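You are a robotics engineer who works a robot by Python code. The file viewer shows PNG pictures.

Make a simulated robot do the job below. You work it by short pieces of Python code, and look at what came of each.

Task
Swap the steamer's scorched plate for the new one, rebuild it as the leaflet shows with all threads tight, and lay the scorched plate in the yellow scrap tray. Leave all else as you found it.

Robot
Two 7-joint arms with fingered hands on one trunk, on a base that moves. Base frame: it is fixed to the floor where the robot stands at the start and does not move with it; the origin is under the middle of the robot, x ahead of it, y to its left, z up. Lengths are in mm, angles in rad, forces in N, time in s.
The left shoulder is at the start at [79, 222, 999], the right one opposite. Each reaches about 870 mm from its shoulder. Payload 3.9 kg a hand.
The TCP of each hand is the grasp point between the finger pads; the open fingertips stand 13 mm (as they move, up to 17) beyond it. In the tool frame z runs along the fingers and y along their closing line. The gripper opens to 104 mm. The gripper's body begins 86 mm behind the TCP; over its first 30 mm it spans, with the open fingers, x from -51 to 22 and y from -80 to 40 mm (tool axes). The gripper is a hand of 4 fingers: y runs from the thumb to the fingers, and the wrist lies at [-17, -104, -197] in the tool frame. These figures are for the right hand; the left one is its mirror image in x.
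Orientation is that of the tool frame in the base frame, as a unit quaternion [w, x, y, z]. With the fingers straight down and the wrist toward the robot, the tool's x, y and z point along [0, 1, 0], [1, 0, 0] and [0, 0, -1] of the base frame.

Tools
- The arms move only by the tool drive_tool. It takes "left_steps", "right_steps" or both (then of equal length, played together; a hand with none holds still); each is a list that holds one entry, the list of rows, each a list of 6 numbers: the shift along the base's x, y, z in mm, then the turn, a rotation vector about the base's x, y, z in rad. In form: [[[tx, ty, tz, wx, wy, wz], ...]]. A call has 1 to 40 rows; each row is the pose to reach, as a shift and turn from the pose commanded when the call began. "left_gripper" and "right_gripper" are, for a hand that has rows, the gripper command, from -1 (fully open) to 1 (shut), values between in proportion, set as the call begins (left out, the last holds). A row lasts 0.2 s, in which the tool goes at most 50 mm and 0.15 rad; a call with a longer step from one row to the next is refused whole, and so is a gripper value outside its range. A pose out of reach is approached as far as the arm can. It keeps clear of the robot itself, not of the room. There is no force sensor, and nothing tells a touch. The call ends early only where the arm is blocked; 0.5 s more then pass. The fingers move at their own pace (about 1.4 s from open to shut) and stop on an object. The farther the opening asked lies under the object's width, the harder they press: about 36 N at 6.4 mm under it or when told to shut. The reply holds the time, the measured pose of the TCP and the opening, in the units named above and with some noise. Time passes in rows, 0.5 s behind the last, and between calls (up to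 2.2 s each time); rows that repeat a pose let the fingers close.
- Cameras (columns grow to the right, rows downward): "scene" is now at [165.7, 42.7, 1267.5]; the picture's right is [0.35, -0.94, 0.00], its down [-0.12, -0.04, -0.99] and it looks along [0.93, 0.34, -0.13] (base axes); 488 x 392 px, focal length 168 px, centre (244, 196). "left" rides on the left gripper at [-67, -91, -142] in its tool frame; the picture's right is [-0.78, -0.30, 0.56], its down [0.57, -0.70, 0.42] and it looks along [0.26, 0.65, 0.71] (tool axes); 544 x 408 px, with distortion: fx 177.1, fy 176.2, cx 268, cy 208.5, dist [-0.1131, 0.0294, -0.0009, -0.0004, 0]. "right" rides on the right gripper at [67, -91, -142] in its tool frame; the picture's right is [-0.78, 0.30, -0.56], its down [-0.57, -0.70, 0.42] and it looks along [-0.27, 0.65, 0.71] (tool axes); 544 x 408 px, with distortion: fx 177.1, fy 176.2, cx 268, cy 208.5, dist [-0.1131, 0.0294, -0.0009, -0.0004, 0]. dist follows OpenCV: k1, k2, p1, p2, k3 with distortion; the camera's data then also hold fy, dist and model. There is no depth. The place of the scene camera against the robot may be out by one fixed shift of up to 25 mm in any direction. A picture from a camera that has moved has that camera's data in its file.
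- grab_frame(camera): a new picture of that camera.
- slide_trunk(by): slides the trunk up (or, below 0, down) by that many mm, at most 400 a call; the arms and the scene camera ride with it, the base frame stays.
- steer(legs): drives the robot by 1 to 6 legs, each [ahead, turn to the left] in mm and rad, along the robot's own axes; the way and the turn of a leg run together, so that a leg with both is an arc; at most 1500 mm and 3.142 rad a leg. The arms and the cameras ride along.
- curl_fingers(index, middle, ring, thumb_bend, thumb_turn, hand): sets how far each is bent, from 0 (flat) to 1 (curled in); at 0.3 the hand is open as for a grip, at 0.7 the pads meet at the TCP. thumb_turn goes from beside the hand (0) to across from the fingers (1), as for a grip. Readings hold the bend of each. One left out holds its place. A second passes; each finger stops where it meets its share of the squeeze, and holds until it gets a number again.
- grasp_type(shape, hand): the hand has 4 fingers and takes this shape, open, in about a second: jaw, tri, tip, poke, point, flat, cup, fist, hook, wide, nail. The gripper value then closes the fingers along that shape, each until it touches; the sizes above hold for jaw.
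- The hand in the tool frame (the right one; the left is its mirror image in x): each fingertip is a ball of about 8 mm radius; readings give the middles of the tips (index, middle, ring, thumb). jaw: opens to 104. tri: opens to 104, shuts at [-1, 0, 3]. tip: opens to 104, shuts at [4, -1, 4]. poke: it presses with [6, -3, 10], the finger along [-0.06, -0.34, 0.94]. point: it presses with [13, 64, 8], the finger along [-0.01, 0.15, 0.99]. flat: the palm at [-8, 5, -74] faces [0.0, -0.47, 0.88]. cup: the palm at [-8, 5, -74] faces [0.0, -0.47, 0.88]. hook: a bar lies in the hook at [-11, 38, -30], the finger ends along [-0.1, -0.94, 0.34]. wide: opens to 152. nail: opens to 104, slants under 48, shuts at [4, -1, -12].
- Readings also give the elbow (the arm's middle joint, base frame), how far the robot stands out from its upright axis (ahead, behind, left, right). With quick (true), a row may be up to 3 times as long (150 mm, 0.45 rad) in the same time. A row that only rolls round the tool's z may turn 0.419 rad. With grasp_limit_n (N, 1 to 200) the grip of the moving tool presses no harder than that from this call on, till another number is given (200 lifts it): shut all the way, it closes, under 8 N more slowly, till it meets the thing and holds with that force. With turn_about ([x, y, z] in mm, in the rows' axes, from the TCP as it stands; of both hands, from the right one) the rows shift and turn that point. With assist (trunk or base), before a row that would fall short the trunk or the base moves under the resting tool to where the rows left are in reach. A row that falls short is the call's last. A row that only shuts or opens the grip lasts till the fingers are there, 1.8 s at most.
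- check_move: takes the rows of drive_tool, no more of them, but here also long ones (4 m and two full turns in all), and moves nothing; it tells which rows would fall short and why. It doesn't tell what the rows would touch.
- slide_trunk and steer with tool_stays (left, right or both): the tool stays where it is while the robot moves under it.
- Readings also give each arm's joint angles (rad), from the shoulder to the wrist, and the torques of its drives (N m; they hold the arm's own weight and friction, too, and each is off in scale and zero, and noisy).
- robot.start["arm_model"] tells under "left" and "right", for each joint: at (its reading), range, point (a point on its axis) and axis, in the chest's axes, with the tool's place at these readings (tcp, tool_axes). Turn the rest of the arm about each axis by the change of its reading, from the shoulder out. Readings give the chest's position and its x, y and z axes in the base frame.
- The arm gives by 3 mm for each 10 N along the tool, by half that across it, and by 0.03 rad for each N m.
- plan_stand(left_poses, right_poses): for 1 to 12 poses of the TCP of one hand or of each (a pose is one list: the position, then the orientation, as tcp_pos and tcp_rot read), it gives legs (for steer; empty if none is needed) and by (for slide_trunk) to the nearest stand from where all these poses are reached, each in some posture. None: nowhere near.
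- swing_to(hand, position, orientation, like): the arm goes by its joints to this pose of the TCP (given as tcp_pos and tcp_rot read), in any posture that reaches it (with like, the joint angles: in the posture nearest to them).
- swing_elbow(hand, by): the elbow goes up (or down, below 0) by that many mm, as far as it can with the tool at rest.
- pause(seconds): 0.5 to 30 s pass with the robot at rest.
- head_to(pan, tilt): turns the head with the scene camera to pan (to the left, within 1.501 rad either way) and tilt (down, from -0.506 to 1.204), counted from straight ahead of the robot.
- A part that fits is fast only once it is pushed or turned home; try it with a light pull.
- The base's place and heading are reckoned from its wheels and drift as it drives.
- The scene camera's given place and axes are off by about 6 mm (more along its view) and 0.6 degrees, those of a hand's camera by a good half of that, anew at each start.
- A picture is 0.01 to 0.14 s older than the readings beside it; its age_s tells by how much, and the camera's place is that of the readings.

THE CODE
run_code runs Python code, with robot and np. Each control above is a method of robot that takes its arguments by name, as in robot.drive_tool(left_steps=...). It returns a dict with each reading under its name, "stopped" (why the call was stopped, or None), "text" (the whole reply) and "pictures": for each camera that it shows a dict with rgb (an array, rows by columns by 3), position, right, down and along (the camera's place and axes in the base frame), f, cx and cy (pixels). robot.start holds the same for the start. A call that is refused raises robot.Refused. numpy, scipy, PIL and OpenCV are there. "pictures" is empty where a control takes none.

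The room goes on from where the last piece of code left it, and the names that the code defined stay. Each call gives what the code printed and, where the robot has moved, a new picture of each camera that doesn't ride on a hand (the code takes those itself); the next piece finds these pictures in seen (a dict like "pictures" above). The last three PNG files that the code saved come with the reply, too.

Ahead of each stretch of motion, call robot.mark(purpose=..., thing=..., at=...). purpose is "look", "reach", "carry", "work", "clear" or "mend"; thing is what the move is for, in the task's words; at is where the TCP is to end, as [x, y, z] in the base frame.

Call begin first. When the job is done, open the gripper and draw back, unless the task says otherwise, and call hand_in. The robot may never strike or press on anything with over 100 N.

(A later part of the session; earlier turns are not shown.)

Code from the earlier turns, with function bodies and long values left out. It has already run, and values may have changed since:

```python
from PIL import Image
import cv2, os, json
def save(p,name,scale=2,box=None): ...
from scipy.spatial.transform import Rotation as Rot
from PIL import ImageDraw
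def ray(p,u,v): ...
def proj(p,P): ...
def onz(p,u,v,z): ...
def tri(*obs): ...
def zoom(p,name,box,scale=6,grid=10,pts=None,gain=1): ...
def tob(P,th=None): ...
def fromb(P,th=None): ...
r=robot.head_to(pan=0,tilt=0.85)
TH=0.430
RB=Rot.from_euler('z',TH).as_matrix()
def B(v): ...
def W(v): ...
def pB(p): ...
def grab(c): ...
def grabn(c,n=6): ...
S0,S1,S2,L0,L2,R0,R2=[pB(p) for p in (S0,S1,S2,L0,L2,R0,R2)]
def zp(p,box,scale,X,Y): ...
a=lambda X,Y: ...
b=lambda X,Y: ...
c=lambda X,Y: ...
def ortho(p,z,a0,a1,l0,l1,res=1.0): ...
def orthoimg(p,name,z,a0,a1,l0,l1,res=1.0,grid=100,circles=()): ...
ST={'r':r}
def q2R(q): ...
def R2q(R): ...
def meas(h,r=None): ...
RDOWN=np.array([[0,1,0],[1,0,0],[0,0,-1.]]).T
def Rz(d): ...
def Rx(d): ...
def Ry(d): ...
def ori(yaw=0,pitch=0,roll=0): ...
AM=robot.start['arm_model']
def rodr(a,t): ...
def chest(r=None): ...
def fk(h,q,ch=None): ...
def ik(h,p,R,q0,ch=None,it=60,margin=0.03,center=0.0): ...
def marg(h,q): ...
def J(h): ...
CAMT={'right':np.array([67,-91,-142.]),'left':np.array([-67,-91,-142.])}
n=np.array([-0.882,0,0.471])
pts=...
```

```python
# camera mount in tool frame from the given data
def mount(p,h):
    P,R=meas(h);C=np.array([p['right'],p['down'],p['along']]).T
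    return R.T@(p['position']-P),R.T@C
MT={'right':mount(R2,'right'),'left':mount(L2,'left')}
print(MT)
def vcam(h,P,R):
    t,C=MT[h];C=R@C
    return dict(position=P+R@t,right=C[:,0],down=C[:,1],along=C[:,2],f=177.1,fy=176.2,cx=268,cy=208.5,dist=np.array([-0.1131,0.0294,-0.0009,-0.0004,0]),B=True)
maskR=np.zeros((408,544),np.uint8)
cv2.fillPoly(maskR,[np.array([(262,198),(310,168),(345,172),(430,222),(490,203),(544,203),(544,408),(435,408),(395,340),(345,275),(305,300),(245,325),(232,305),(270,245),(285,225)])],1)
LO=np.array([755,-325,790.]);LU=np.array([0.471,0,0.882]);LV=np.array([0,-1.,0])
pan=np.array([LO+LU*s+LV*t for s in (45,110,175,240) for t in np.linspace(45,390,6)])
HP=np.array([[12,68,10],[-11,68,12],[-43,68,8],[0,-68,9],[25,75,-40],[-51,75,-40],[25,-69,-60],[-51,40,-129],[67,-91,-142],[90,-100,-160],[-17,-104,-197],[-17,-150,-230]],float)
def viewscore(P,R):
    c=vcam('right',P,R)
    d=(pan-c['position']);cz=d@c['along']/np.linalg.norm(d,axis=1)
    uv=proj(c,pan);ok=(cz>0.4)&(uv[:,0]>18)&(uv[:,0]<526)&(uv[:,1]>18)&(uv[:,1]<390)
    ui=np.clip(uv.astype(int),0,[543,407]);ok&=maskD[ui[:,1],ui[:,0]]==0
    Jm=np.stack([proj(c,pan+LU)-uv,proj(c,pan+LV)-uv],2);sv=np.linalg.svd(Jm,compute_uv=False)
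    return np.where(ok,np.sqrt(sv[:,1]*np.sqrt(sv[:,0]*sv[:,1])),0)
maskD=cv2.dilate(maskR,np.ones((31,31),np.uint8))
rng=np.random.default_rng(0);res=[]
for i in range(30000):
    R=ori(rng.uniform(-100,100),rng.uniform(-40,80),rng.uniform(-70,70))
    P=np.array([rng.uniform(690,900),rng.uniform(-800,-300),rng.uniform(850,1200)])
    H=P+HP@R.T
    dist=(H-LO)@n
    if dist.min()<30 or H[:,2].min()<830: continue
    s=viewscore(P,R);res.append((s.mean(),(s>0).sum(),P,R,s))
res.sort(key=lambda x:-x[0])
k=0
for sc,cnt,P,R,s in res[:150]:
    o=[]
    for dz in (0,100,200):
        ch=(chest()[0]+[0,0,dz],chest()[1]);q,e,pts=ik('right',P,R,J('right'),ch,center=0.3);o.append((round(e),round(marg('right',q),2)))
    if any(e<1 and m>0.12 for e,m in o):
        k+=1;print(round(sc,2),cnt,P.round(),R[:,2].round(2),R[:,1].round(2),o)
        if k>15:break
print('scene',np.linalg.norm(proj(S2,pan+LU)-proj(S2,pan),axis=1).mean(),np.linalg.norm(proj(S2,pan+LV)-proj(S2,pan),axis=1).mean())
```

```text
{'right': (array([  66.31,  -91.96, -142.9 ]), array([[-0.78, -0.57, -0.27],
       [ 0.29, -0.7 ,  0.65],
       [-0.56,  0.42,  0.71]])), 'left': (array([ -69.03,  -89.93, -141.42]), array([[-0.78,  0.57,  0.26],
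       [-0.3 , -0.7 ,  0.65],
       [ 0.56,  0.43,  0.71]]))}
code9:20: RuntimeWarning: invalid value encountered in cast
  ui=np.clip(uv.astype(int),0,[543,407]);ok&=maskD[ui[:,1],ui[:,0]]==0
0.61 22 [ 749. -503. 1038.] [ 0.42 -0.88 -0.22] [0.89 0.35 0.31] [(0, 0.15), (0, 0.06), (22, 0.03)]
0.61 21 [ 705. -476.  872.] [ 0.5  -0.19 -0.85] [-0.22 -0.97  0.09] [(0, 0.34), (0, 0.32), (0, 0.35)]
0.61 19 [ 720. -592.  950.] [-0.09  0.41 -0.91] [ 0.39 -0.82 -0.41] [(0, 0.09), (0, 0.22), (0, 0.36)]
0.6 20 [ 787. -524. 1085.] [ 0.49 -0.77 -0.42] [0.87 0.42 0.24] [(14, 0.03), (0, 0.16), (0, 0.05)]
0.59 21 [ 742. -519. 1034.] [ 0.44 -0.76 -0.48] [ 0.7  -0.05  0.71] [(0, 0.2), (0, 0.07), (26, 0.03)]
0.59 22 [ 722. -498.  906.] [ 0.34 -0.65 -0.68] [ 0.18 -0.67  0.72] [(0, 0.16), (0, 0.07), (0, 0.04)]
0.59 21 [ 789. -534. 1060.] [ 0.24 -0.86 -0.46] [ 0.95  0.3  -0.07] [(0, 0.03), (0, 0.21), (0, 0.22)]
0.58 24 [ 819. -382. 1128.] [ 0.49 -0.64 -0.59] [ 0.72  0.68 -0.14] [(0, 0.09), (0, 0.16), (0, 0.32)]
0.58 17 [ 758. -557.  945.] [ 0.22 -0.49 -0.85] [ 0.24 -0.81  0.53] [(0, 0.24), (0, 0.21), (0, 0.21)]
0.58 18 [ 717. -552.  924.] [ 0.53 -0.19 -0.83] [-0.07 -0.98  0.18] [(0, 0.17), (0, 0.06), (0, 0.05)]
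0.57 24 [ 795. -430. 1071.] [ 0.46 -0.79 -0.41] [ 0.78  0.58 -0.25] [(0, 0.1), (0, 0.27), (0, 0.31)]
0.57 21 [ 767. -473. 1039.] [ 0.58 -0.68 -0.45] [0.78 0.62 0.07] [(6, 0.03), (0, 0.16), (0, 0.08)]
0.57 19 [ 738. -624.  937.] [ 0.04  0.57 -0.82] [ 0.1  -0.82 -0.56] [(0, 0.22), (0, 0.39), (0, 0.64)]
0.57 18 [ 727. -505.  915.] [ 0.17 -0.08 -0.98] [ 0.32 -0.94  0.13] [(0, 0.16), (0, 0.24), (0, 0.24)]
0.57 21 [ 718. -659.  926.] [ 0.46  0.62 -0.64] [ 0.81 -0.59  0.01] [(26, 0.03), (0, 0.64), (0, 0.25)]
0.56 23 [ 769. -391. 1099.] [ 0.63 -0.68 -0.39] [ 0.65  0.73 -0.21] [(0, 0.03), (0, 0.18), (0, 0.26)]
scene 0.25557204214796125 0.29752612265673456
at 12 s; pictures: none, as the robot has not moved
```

```python
CMD={h:meas(h) for h in ('left','right')}
def sync(h=None):
    for k in ([h] if h else ('left','right')): CMD[k]=meas(k)
def ang(Ra,Rb): return float(np.linalg.norm(Rot.from_matrix(Rb@Ra.T).as_rotvec()))
def dense(start,wps,rnd=40):
    "dense path through waypoints, corners rounded by up to rnd mm"
    pts=[start]+[(np.array(w[0],float),w[1] if w[1] is not None else None) for w in wps]
    for i in range(1,len(pts)):
        if pts[i][1] is None: pts[i]=(pts[i][0],pts[i-1][1])
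    def lerp(A,Bb,t): return (A[0]+(Bb[0]-A[0])*t,Rot.from_rotvec(t*Rot.from_matrix(Bb[1]@A[1].T).as_rotvec()).as_matrix()@A[1])
    def L(A,Bb): return max(np.linalg.norm(Bb[0]-A[0]),ang(A[1],Bb[1])*200,1e-6)
    out=[pts[0]];cur=pts[0]
    for i in range(1,len(pts)):
        rr=wps[i-1][2] if len(wps[i-1])>2 else rnd
        if i<len(pts)-1 and rr>0:
            l0=L(pts[i-1],pts[i]);l1=L(pts[i],pts[i+1])
            A=lerp(pts[i],pts[i-1],min(rr/l0,.5));C=lerp(pts[i],pts[i+1],min(rr/l1,.5))
            m=int(L(cur,A)/4)+1;out+=[lerp(cur,A,(k+1)/m) for k in range(m)]
            m=16;out+=[lerp(lerp(A,pts[i],(k+1)/m),lerp(pts[i],C,(k+1)/m),(k+1)/m) for k in range(m)];cur=C
        else:
            m=int(L(cur,pts[i])/4)+1;out+=[lerp(cur,pts[i],(k+1)/m) for k in range(m)];cur=pts[i]
    return out
def timed(D,v=42,w=0.125,v0=None,v1=None,acc=14,n=None):
    "rows along dense path D: v mm a row, w rad a row; starts at v0 and ends at v1"
    ds=np.array([max(np.linalg.norm(D[i+1][0]-D[i][0]),ang(D[i][1],D[i+1][1])*v/w,1e-6) for i in range(len(D)-1)])
    s=np.r_[0,np.cumsum(ds)];v0=min(v,v0 or 12);v1=min(v,v1 or 8);sm=(s[1:]+s[:-1])/2
    vel=np.minimum(v,np.minimum(np.sqrt(v0**2+2*acc*sm),np.sqrt(v1**2+2*acc*(s[-1]-sm))))
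    t=np.r_[0,np.cumsum(ds/vel)];N=n or max(1,int(np.ceil(t[-1])))
    out=[]
    for k in range(1,N+1):
        x=np.interp(t[-1]*k/N,t,np.arange(len(D)));i=min(int(x),len(D)-2);f=x-i
        out.append((D[i][0]+(D[i+1][0]-D[i][0])*f,Rot.from_rotvec(f*Rot.from_matrix(D[i+1][1]@D[i][1].T).as_rotvec()).as_matrix()@D[i][1]))
    return out
def path(h,wps,rnd=40,start=None,**k): return timed(dense(start or CMD[h],wps,rnd),**k)
def rows(h,poses):
    P0,R0_=CMD[h];return [[[float(x) for x in np.r_[W(P-P0),W(Rot.from_matrix(R@R0_.T).as_rotvec())]] for P,R in poses]]
def check(left=None,right=None):
    kw={}
    for h,ps in (('left',left),('right',right)):
        if ps:
            if len(ps)>40: ps=[ps[int(round(i))] for i in np.linspace(0,len(ps)-1,40)]
            kw[h+'_steps']=rows(h,ps)
    r=robot.check_move(**kw);return r['text']
def sim(h,poses,q=None,ch=None,verbose=True,center=0.1):
    q=J(h) if q is None else q;worst=0;mm=9;el=[]
    for P,R in poses:
        q,e,pts=ik(h,P,R,q,ch,center=center,margin=0.01);worst=max(worst,e);mm=min(mm,marg(h,q));el.append(pts[3])
    if verbose: print('sim',h,len(poses),'err',round(worst,1),'margin',round(mm,2),'q',q.round(2),'elbow',el[-1].round(),'min elbow z',round(np.array(el)[:,2].min()))
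    return q,worst,mm
LOG=[]
def show(h):
    r=ST['r'];P,R=meas(h);e=Rot.from_matrix(R@CMD[h][1].T).as_rotvec()
    print(h,'t',r['clock'],'P',P,'dP',P-CMD[h][0],'dR',np.degrees(e),'open',r[h+'_opening'],'q',J(h),'tq',np.array(r[h+'_joint torques']))
def run(left=None,right=None,lg=None,rg=None,quiet=False,**kw):
    N=max(len(left or []),len(right or []));P={}
    for h,ps,g in (('left',left,lg),('right',right,rg)):
        if ps is None and g is not None: ps=[CMD[h]]
        if ps: P[h]=list(ps)+[ps[-1]]*(max(N,1)-len(ps))
    N=max(N,1)
    for i in range(0,N,40):
        k=dict(kw)
        for h,g in (('left',lg),('right',rg)):
            if h in P:
                k[h+'_steps']=rows(h,P[h][i:i+40])
                if g is not None and i==0:k[h+'_gripper']=float(g)
        r=robot.drive_tool(**k);ST['r']=r;LOG.append(r)
        for h in P: CMD[h]=P[h][i:i+40][-1]
        if r['stopped']:
            print('STOPPED',r['stopped']);[show(h) for h in P];[sync(h) for h in P];raise RuntimeError('stopped')
    if not quiet:
        for h in P: show(h)
    return r
def mark(purpose,thing,P): robot.mark(purpose=purpose,thing=thing,at=[float(x) for x in W(P)])
def frame(z,y):
    z=np.array(z,float);z/=np.linalg.norm(z);y=np.array(y,float);y-=z*(y@z);y/=np.linalg.norm(y);return np.array([np.cross(y,z),y,z]).T
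for P,R in [((727,-505,915),frame([.17,-.08,-.98],[.32,-.94,.13])),((705,-476,872),frame([.5,-.19,-.85],[-.22,-.97,.09])),((795,-430,1071),frame([.46,-.79,-.41],[.78,.58,-.25])),((758,-557,945),frame([.22,-.49,-.85],[.24,-.81,.53])),((718,-659,926),frame([.46,.62,-.64],[.81,-.59,.01]))]:
    ps=path('right',[((P[0]+30,P[1],P[2]+170),R),(P,R)]);sim('right',ps);print(check(right=ps));print(viewscore(np.array(P),R).reshape(4,6)[::-1])
```

```text
sim right 16 err 0.0 margin 0.01 q [ 1.83  0.63 -2.22  2.33 -1.93  1.52  0.22] elbow [ 784. -570. 1353.] min elbow z 1353
every row is in reach
right fingertips at the last pose, as now bent (base frame): [[920.0, -190.0, 921.0], [904.0, -206.0, 918.0], [886.0, -223.0, 918.0], [830.0, -112.0, 906.0]]
[[0.   2.12 1.02 0.62 0.41 0.29]
 [0.   1.4  0.82 0.52 0.36 0.26]
 [1.5  0.92 0.62 0.43 0.   0.  ]
 [0.9  0.63 0.47 0.35 0.   0.  ]]
sim right 21 err 0.0 margin 0.05 q [ 1.74  0.18 -2.26  2.05 -1.68  1.48  1.02] elbow [ 791. -454. 1290.] min elbow z 1290
every row is in reach
right fingertips at the last pose, as now bent (base frame): [[862.0, -193.0, 881.0], [844.0, -199.0, 868.0], [822.0, -204.0, 859.0], [827.0, -80.0, 866.0]]
[[0.   0.   1.35 0.71 0.46 0.32]
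 [0.   1.64 0.9  0.57 0.39 0.28]
 [1.93 1.13 0.71 0.47 0.34 0.25]
 [1.06 0.75 0.53 0.38 0.28 0.22]]
sim right 17 err 0.0 margin 0.07 q [ 2.39  0.51 -2.01  2.41 -1.97  1.5  -1.96] elbow [ 709. -487. 1491.] min elbow z 1408
every row is in reach
right fingertips at the last pose, as now bent (base frame): [[925.0, -10.0, 1045.0], [937.0, -10.0, 1064.0], [946.0, -8.0, 1087.0], [874.0, -110.0, 1085.0]]
[[0.71 0.64 0.56 0.48 0.42 0.36]
 [0.75 0.68 0.59 0.51 0.44 0.39]
 [0.77 0.7  0.61 0.53 0.46 0.41]
 [0.81 0.72 0.63 0.56 0.5  0.46]]
sim right 17 err 0.0 margin 0.1 q [ 1.94  0.35 -2.39  2.13 -1.67  1.64  0.17] elbow [ 785. -487. 1361.] min elbow z 1361
every row is in reach
right fingertips at the last pose, as now bent (base frame): [[963.0, -220.0, 975.0], [947.0, -237.0, 973.0], [928.0, -252.0, 975.0], [887.0, -151.0, 912.0]]
[[0.   3.35 1.01 0.52 0.32 0.22]
 [0.   2.3  0.92 0.49 0.3  0.  ]
 [0.   1.58 0.73 0.43 0.28 0.19]
 [0.   0.   0.56 0.36 0.24 0.  ]]
sim right 16 err 70.8 margin 0.01 q [ 0.05  2.08 -1.44  2.17 -1.6  -0.88 -2.13] elbow [ 491. -792. 1370.] min elbow z 1275
right hand would fall short: row 14, 15, 16 (row 14: joint 1, 7 at its end (1 is at the shoulder); short by 27.0 mm and 0.052 rad; another posture of the arm reaches the last pose; with assist the robot looks for a place from which the rows are in reach)
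right fingertips at the last pose, as now bent (base frame): [[986.0, -301.0, 934.0], [985.0, -315.0, 916.0], [981.0, -333.0, 900.0], [868.0, -286.0, 925.0]]
[[0.75 0.7  0.7  0.72 0.72 0.69]
 [0.66 0.64 0.66 0.68 0.69 0.66]
 [0.59 0.59 0.61 0.63 0.64 0.  ]
 [0.54 0.53 0.55 0.57 0.   0.  ]]
at 12 s; pictures: scene
```

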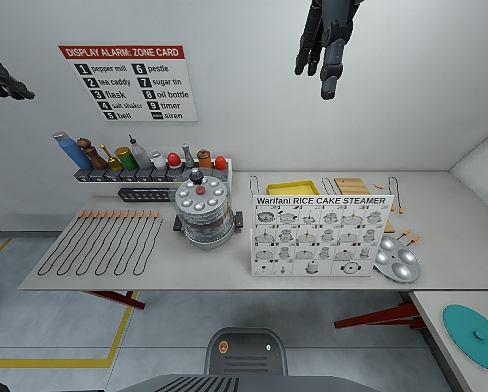

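```python
Rv=frame([.25,-.1,-.96],[.45,-.89,.2])
for a_,z_ in ((735,915),(750,940)):
  best=np.zeros(24)
  for l in (-490,-610,-730):
    P=np.array([a_,l,z_]);H=P+HP@Rv.T;print(((H-LO)@n).round(),H[8].round())
    best=np.maximum(best,viewscore(P,Rv))
  print(best.reshape(4,6)[::-1])
  ps=path('right',[((a_+25,-480,z_+170),Rv),((a_,-490,z_),Rv),((a_,-730,z_),Rv)]);sim('right',ps);print(check(right=ps))
```

```text
[ 42.  56.  80.  90.  65. 116. 120. 186. 153. 153. 251. 287.] [ 717. -364. 1045.]
[ 42.  56.  80.  90.  65. 116. 120. 186. 153. 153. 251. 287.] [ 717. -484. 1045.]
[ 42.  56.  80.  90.  65. 116. 120. 186. 153. 153. 251. 287.] [ 717. -604. 1045.]
[[0.   1.32 2.56 1.14 1.86 0.99]
 [1.88 1.13 1.58 0.99 1.39 0.87]
 [1.25 0.85 1.12 0.77 1.01 0.69]
 [0.88 0.63 0.8  1.16 0.73 0.53]]
sim right 20 err 11.0 margin 0.01 q [ 1.09  1.99 -1.86  2.5  -2.85  1.25 -0.69] elbow [ 497. -801. 1347.] min elbow z 1341
right hand would fall short: row 17, 18, 19, 20 (row 17: joint 3, 4 at its end (1 is at the shoulder); short by 18.0 mm and 0.0 rad; another posture of the arm reaches the last pose; with assist the robot looks for a place from which the rows are in reach)
right fingertips at the last pose, as now bent (base frame): [[1024.0, -383.0, 926.0], [1012.0, -402.0, 922.0], [997.0, -421.0, 921.0], [926.0, -320.0, 902.0]]
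[ 40.  55.  79.  89.  63. 115. 119. 185. 152. 151. 250. 285.] [ 732. -364. 1070.]
[ 40.  55.  79.  89.  63. 115. 119. 185. 152. 151. 250. 285.] [ 732. -484. 1070.]
[ 40.  55.  79.  89.  63. 115. 119. 185. 152. 151. 250. 285.] [ 732. -604. 1070.]
[[0.   1.23 1.94 1.08 1.6  0.94]
 [1.56 1.   1.37 0.89 1.22 0.79]
 [1.07 0.74 0.96 1.47 0.87 0.62]
 [0.76 0.55 0.69 0.99 0.64 0.48]]
sim right 20 err 14.6 margin 0.01 q [ 1.83  2.22 -2.49  2.5  -2.85  1.24 -0.97] elbow [ 434. -796. 1320.] min elbow z 1320
right hand would fall short: row 17, 18, 19, 20 (row 17: joint 3, 4 at its end (1 is at the shoulder); short by 39.0 mm and 0.0 rad; another posture of the arm reaches the last pose; with assist the robot looks for a place from which the rows are in reach)
right fingertips at the last pose, as now bent (base frame): [[1038.0, -377.0, 951.0], [1025.0, -396.0, 947.0], [1010.0, -415.0, 946.0], [940.0, -313.0, 927.0]]
at 12 s; pictures: scene
```

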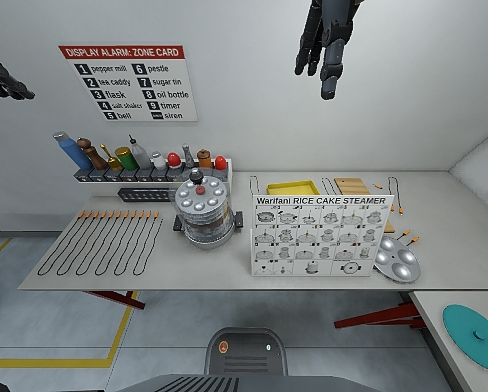

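```python
def yawrange(h,P,ch,y0,pitch=0):
    q,e,_=ik(h,np.array(P,float),ori(y0,pitch),J(h),ch,center=0.3,it=150)
    if e>1:return None
    out=[]
    for s in (-1,1):
        qq=q.copy();y=y0
        while abs(y-y0)<300:
            q2,e,_=ik(h,np.array(P,float),ori(y+10*s,pitch),qq,ch,center=0.15,margin=0.04)
            if e>1:break
            qq=q2;y+=10*s
        out.append(y)
    return out
for dz in (0,75,150,225):
    ch=(chest()[0]+[0,0,dz],chest()[1]);print('dz',dz)
    for h,y0 in (('left',-20),('right',30)):
        print(h,[yawrange(h,P,ch,y0) for P in ((960,-146,1350),(960,-146,1040),(960,-146,900),(790,-146,800),(1100,-550,850),(810,-880,810))])
    ps=path('right',[((760,-480,1085),Rv),((735,-490,915),Rv),((735,-730,915),Rv)],start=(CMD['right'][0]+[0,0,dz],CMD['right'][1]));sim('right',ps,ch=ch)
```

```text
dz 0
left [[-130, 110], [-230, 130], [-230, 90], [-300, 110], None, None]
right [[-50, 40], [-80, 50], [-60, 50], [-80, 160], None, None]
sim right 20 err 11.0 margin 0.01 q [ 1.09  1.99 -1.86  2.5  -2.85  1.25 -0.69] elbow [ 497. -801. 1347.] min elbow z 1341
dz 75
left [[-150, 130], [-230, 90], [-220, 120], [-300, 130], None, None]
right [[-60, 50], [-70, 50], [-50, 50], [-50, 140], None, [-180, 70]]
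sim right 21 err 11.7 margin 0.01 q [ 1.54  1.37 -2.56  2.27 -2.85  1.36 -0.17] elbow [ 661. -763. 1393.] min elbow z 1364
dz 150
left [[-210, 140], [-230, 90], [-160, 140], [-300, 150], None, None]
right [[-70, 50], [-60, 50], [-30, 50], [-30, 110], None, [-150, 30]]
sim right 23 err 5.6 margin 0.01 q [ 1.33  1.03 -2.56  2.03 -2.85  1.34  0.1 ] elbow [ 722. -716. 1399.] min elbow z 1362
dz 225
left [[-220, 130], [-220, 130], [-110, 110], [-280, 140], None, None]
right [[-80, 50], [-40, 50], [10, 30], [10, 70], None, None]
sim right 24 err 0.0 margin 0.01 q [ 1.14  0.81 -2.54  1.76 -2.85  1.28  0.23] elbow [ 732. -682. 1404.] min elbow z 1369
at 12 s; pictures: none, as the robot has not moved
```

```python
ps=path('right',[((765,-470,1120),Rv),((735,-470,915),Rv)],rnd=80)
print(check(right=ps))
mark('look','leaflet',ps[-1][0])
run(right=ps)
R3=grabn('right',10);save(R3,'a.png',2)
def plane(p,O,U,V,u0,u1,v0,v1,res):
    A,Bq=np.meshgrid(np.arange(u1,u0,-res),np.arange(v0,v1,res),indexing='ij')
    P=O+A[...,None]*U+Bq[...,None]*V
    uv=proj(p,P.reshape(-1,3)).reshape(A.shape+(2,)).astype(np.float32)
    d=P-p['position'];bad=(d@p['along'])/np.linalg.norm(d,axis=-1)<0.35;uv[bad]=-100
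    return np.clip(cv2.remap(np.asarray(p['rgb'],np.float32),uv[...,0],uv[...,1],cv2.INTER_LANCZOS4),0,255).astype(np.uint8)
Image.fromarray(plane(R3,LO,LU,LV,-20,330,-20,450,0.3)).save('b.png')
```

```text
every row is in reach
right fingertips at the last pose, as now bent (base frame): [[916.0, -147.0, 926.0], [903.0, -165.0, 922.0], [888.0, -184.0, 921.0], [818.0, -83.0, 902.0]]
right t 16.0 P [ 734.84 -469.58  916.9 ] dP [-0.16  0.42  1.9 ] dR [-0.12  0.01  0.06] open 103.8 q [ 1.74  0.52 -2.11  2.29 -2.01  1.7   0.21] tq [12.31  3.58  3.73  3.23  0.63  0.84  0.04]
at 16 s; pictures: scene, a.png, b.png
```

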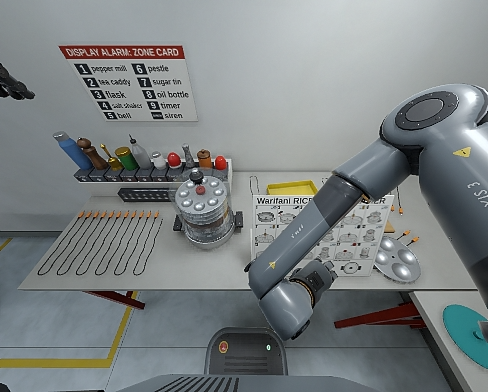

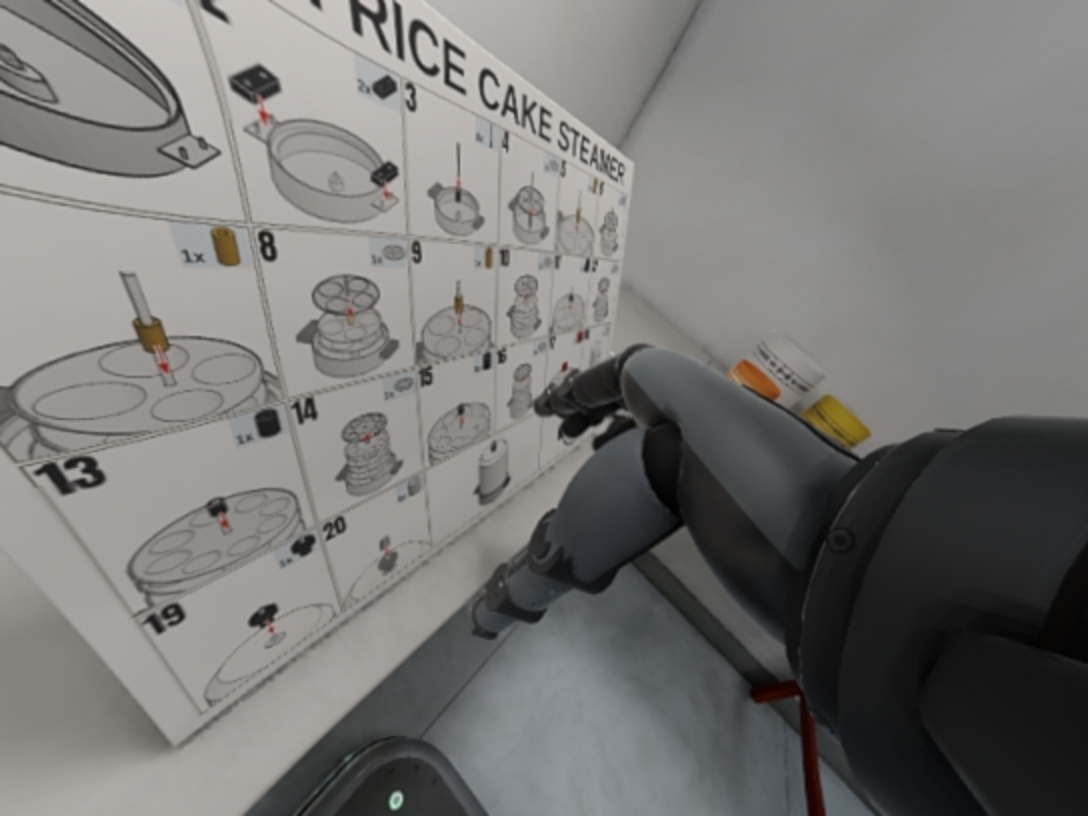

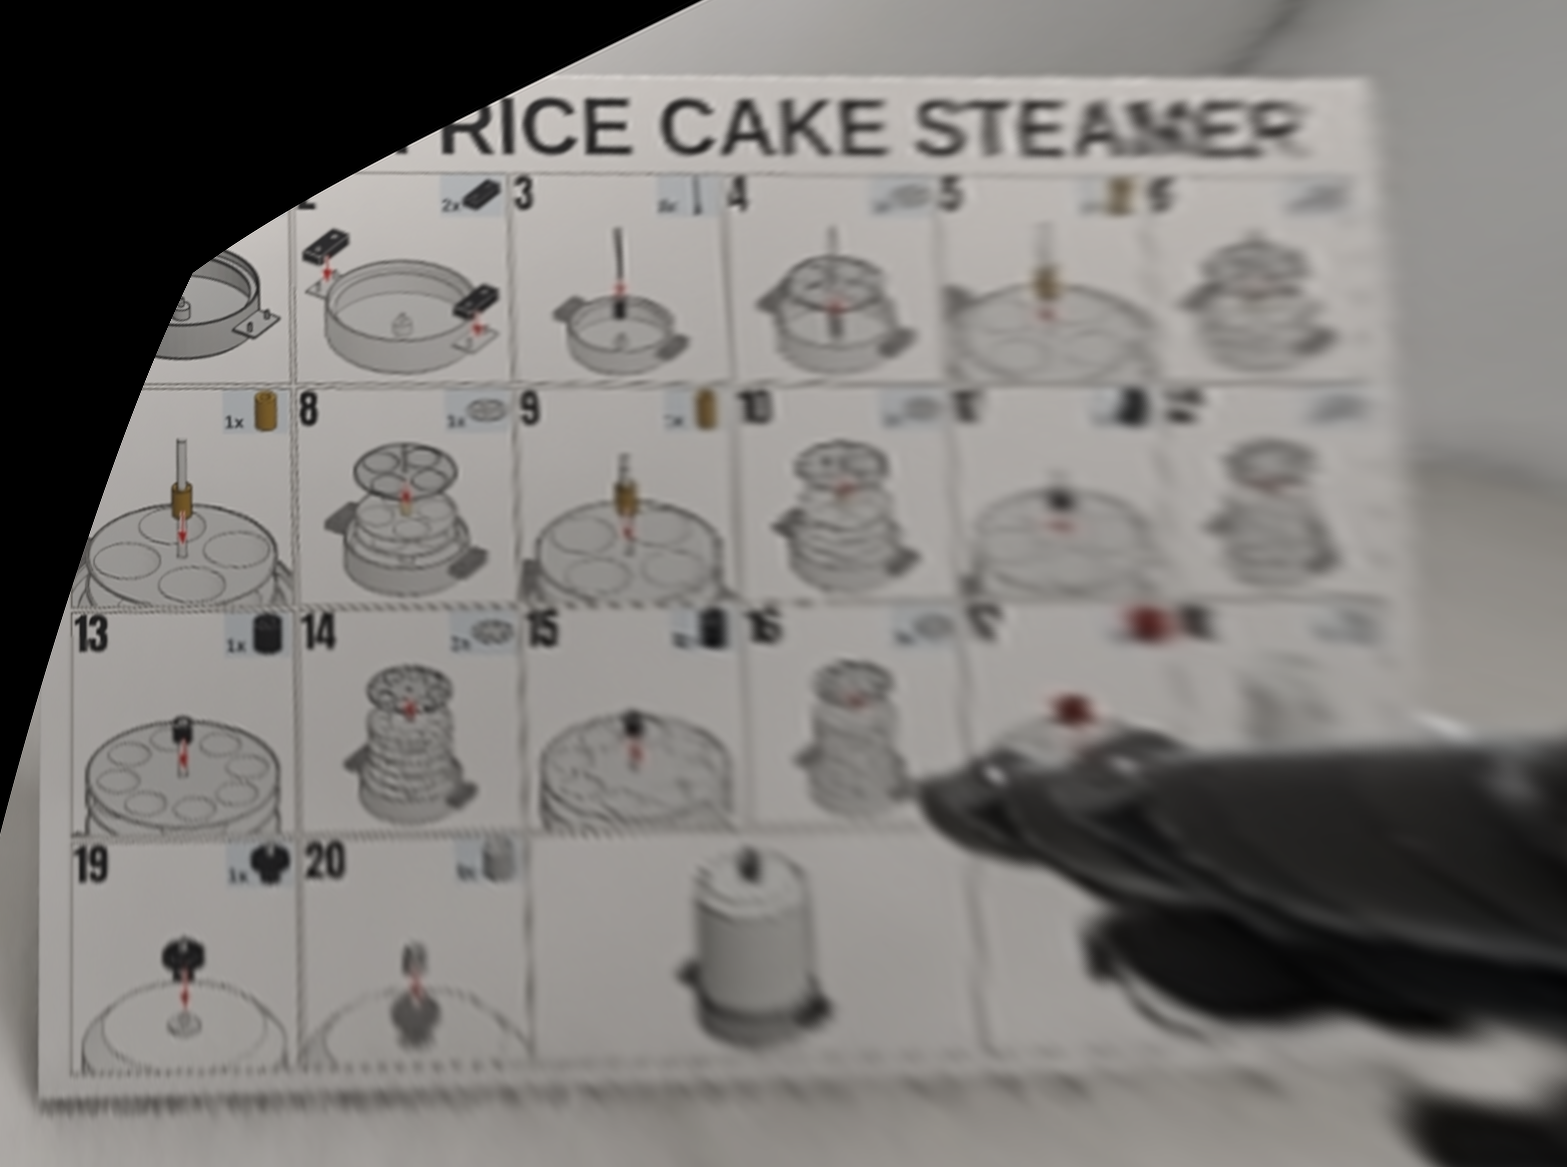

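```python
ps=path('right',[((735,-645,915),Rv)])
print(check(right=ps))
mark('look','leaflet',ps[-1][0])
run(right=ps)
R4=grabn('right',10);save(R4,'a.png',2)
Image.fromarray(plane(R4,LO,LU,LV,-20,300,130,450,0.25)).save('b.png')
Image.fromarray(plane(R3,LO,LU,LV,-10,280,-10,220,0.2)).save('c.png')
```

```text
right hand would fall short: row 6 (row 6: joint 3, 4 at its end (1 is at the shoulder); short by 8.0 mm and 0.0 rad; another posture of the arm reaches the last pose; with assist the robot looks for a place from which the rows are in reach)
right fingertips at the last pose, as now bent (base frame): [[989.0, -306.0, 926.0], [976.0, -325.0, 922.0], [961.0, -344.0, 921.0], [891.0, -242.0, 902.0]]
right t 17.8 P [ 735.17 -642.79  912.2 ] dP [ 0.17  2.21 -2.8 ] dR [-0.41  0.21 -0.4 ] open 103.8 q [ 1.79  1.2  -2.56  2.51 -2.61  1.54 -0.06] tq [8.99 0.51 2.52 3.22 0.32 1.   0.1 ]
at 18 s; pictures: scene, a.png, b.png, c.png
```

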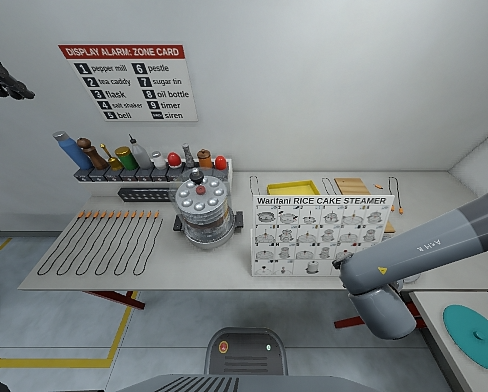

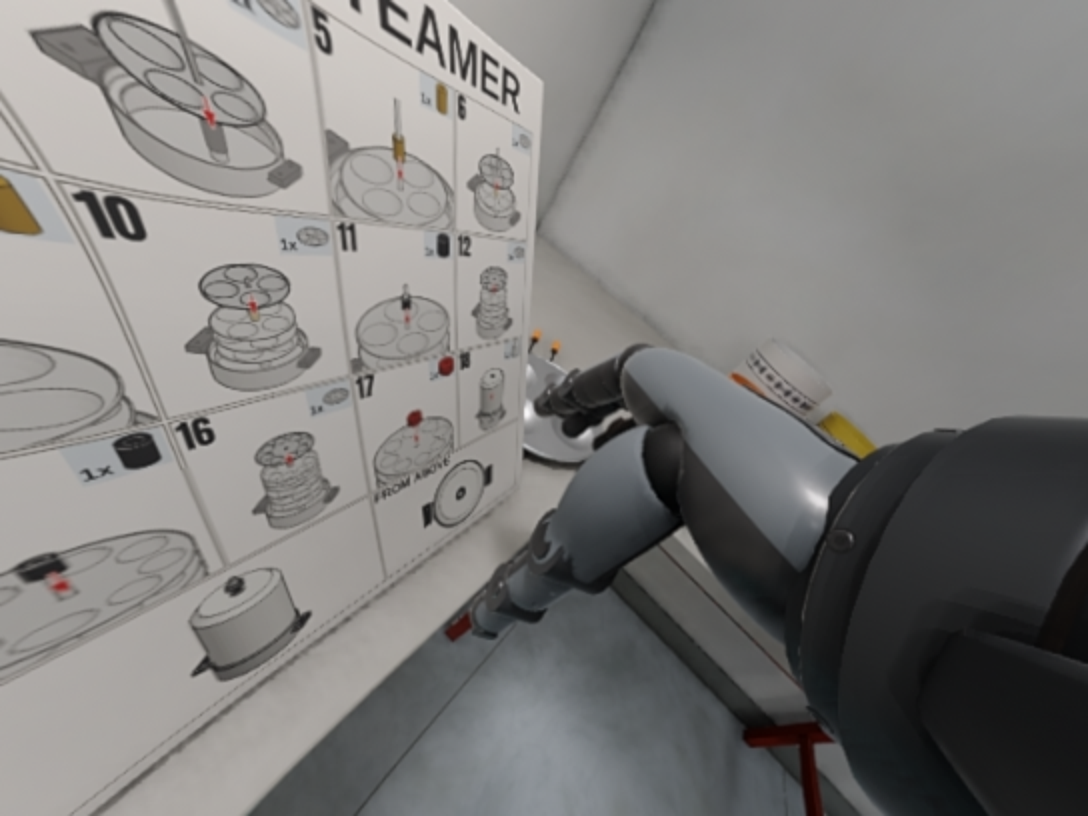

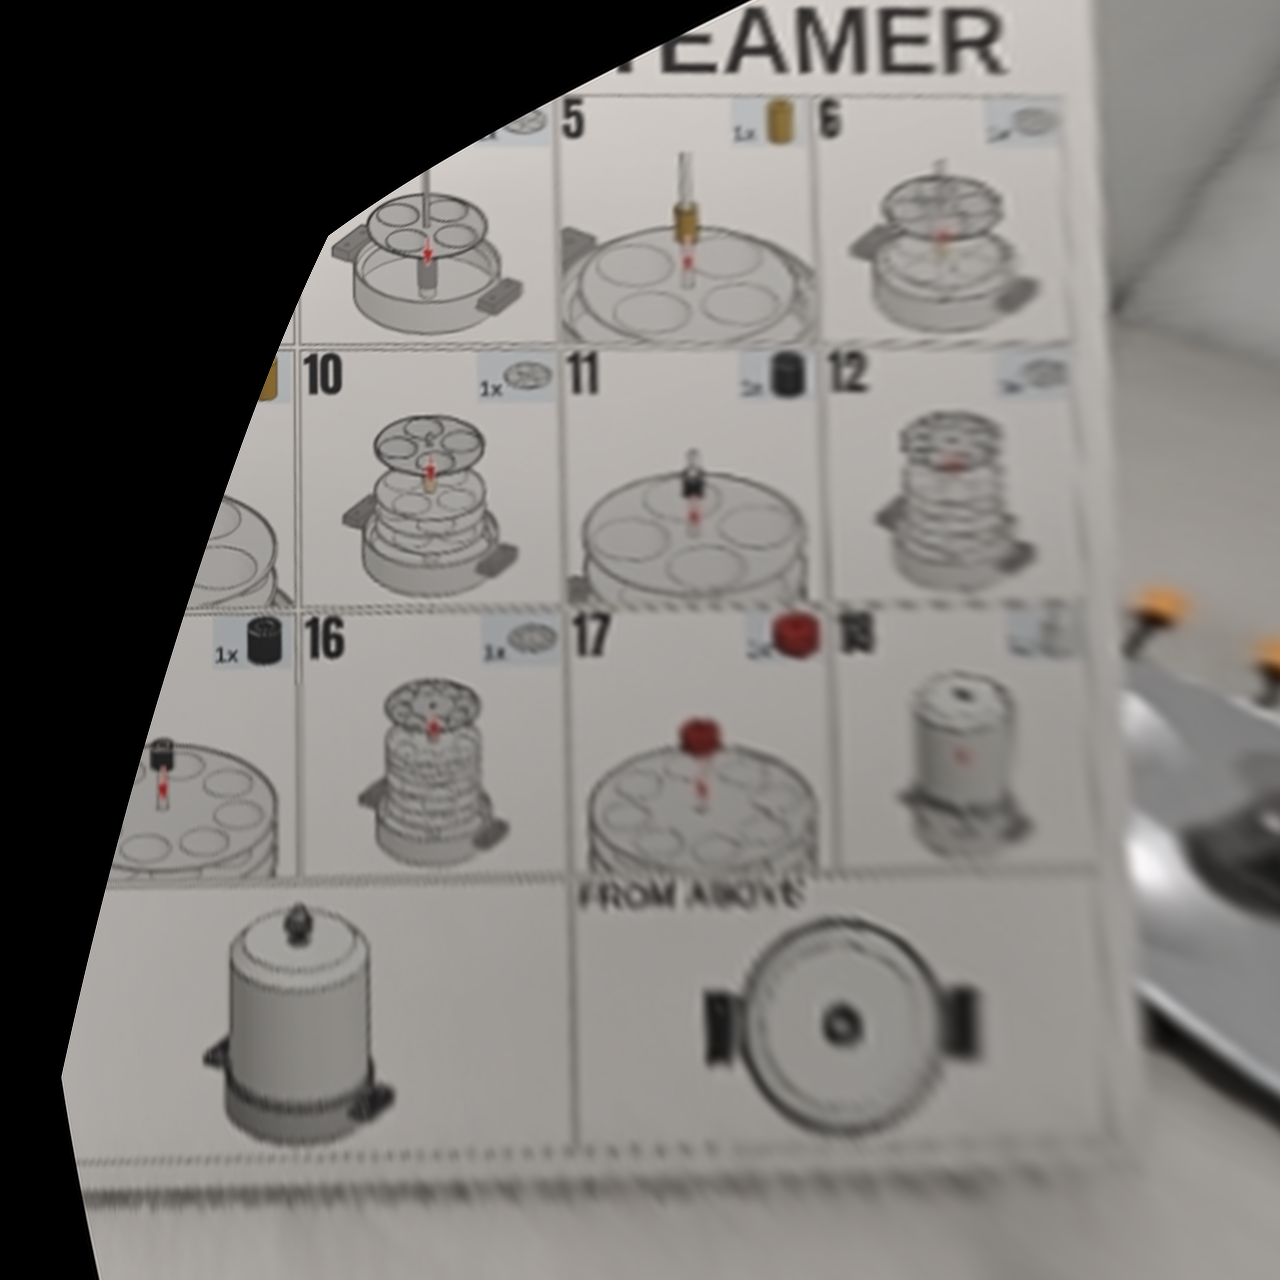

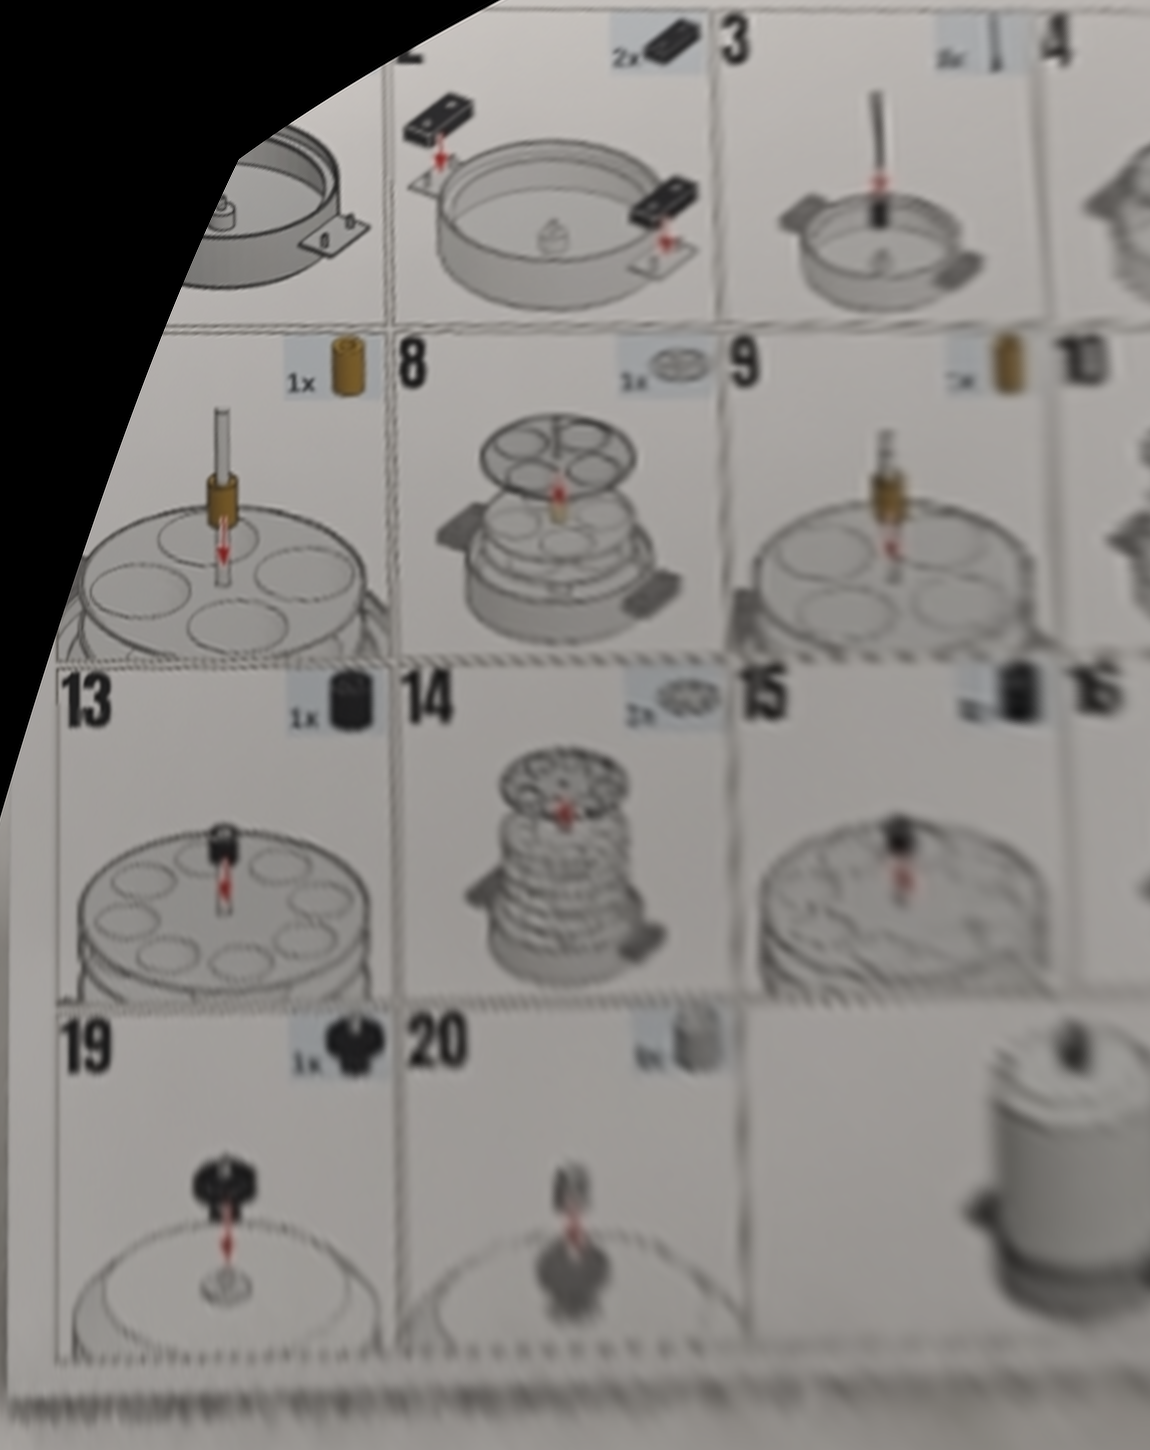

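```python
zoom(R4,'a.png',(250,155,330,245),12)
zoom(S2,'b.png',(360,220,440,295),13)
zoom(S0,'c.png',(225,198,295,285),13)
```

```text
at 18 s; pictures: a.png, b.png, c.png
```

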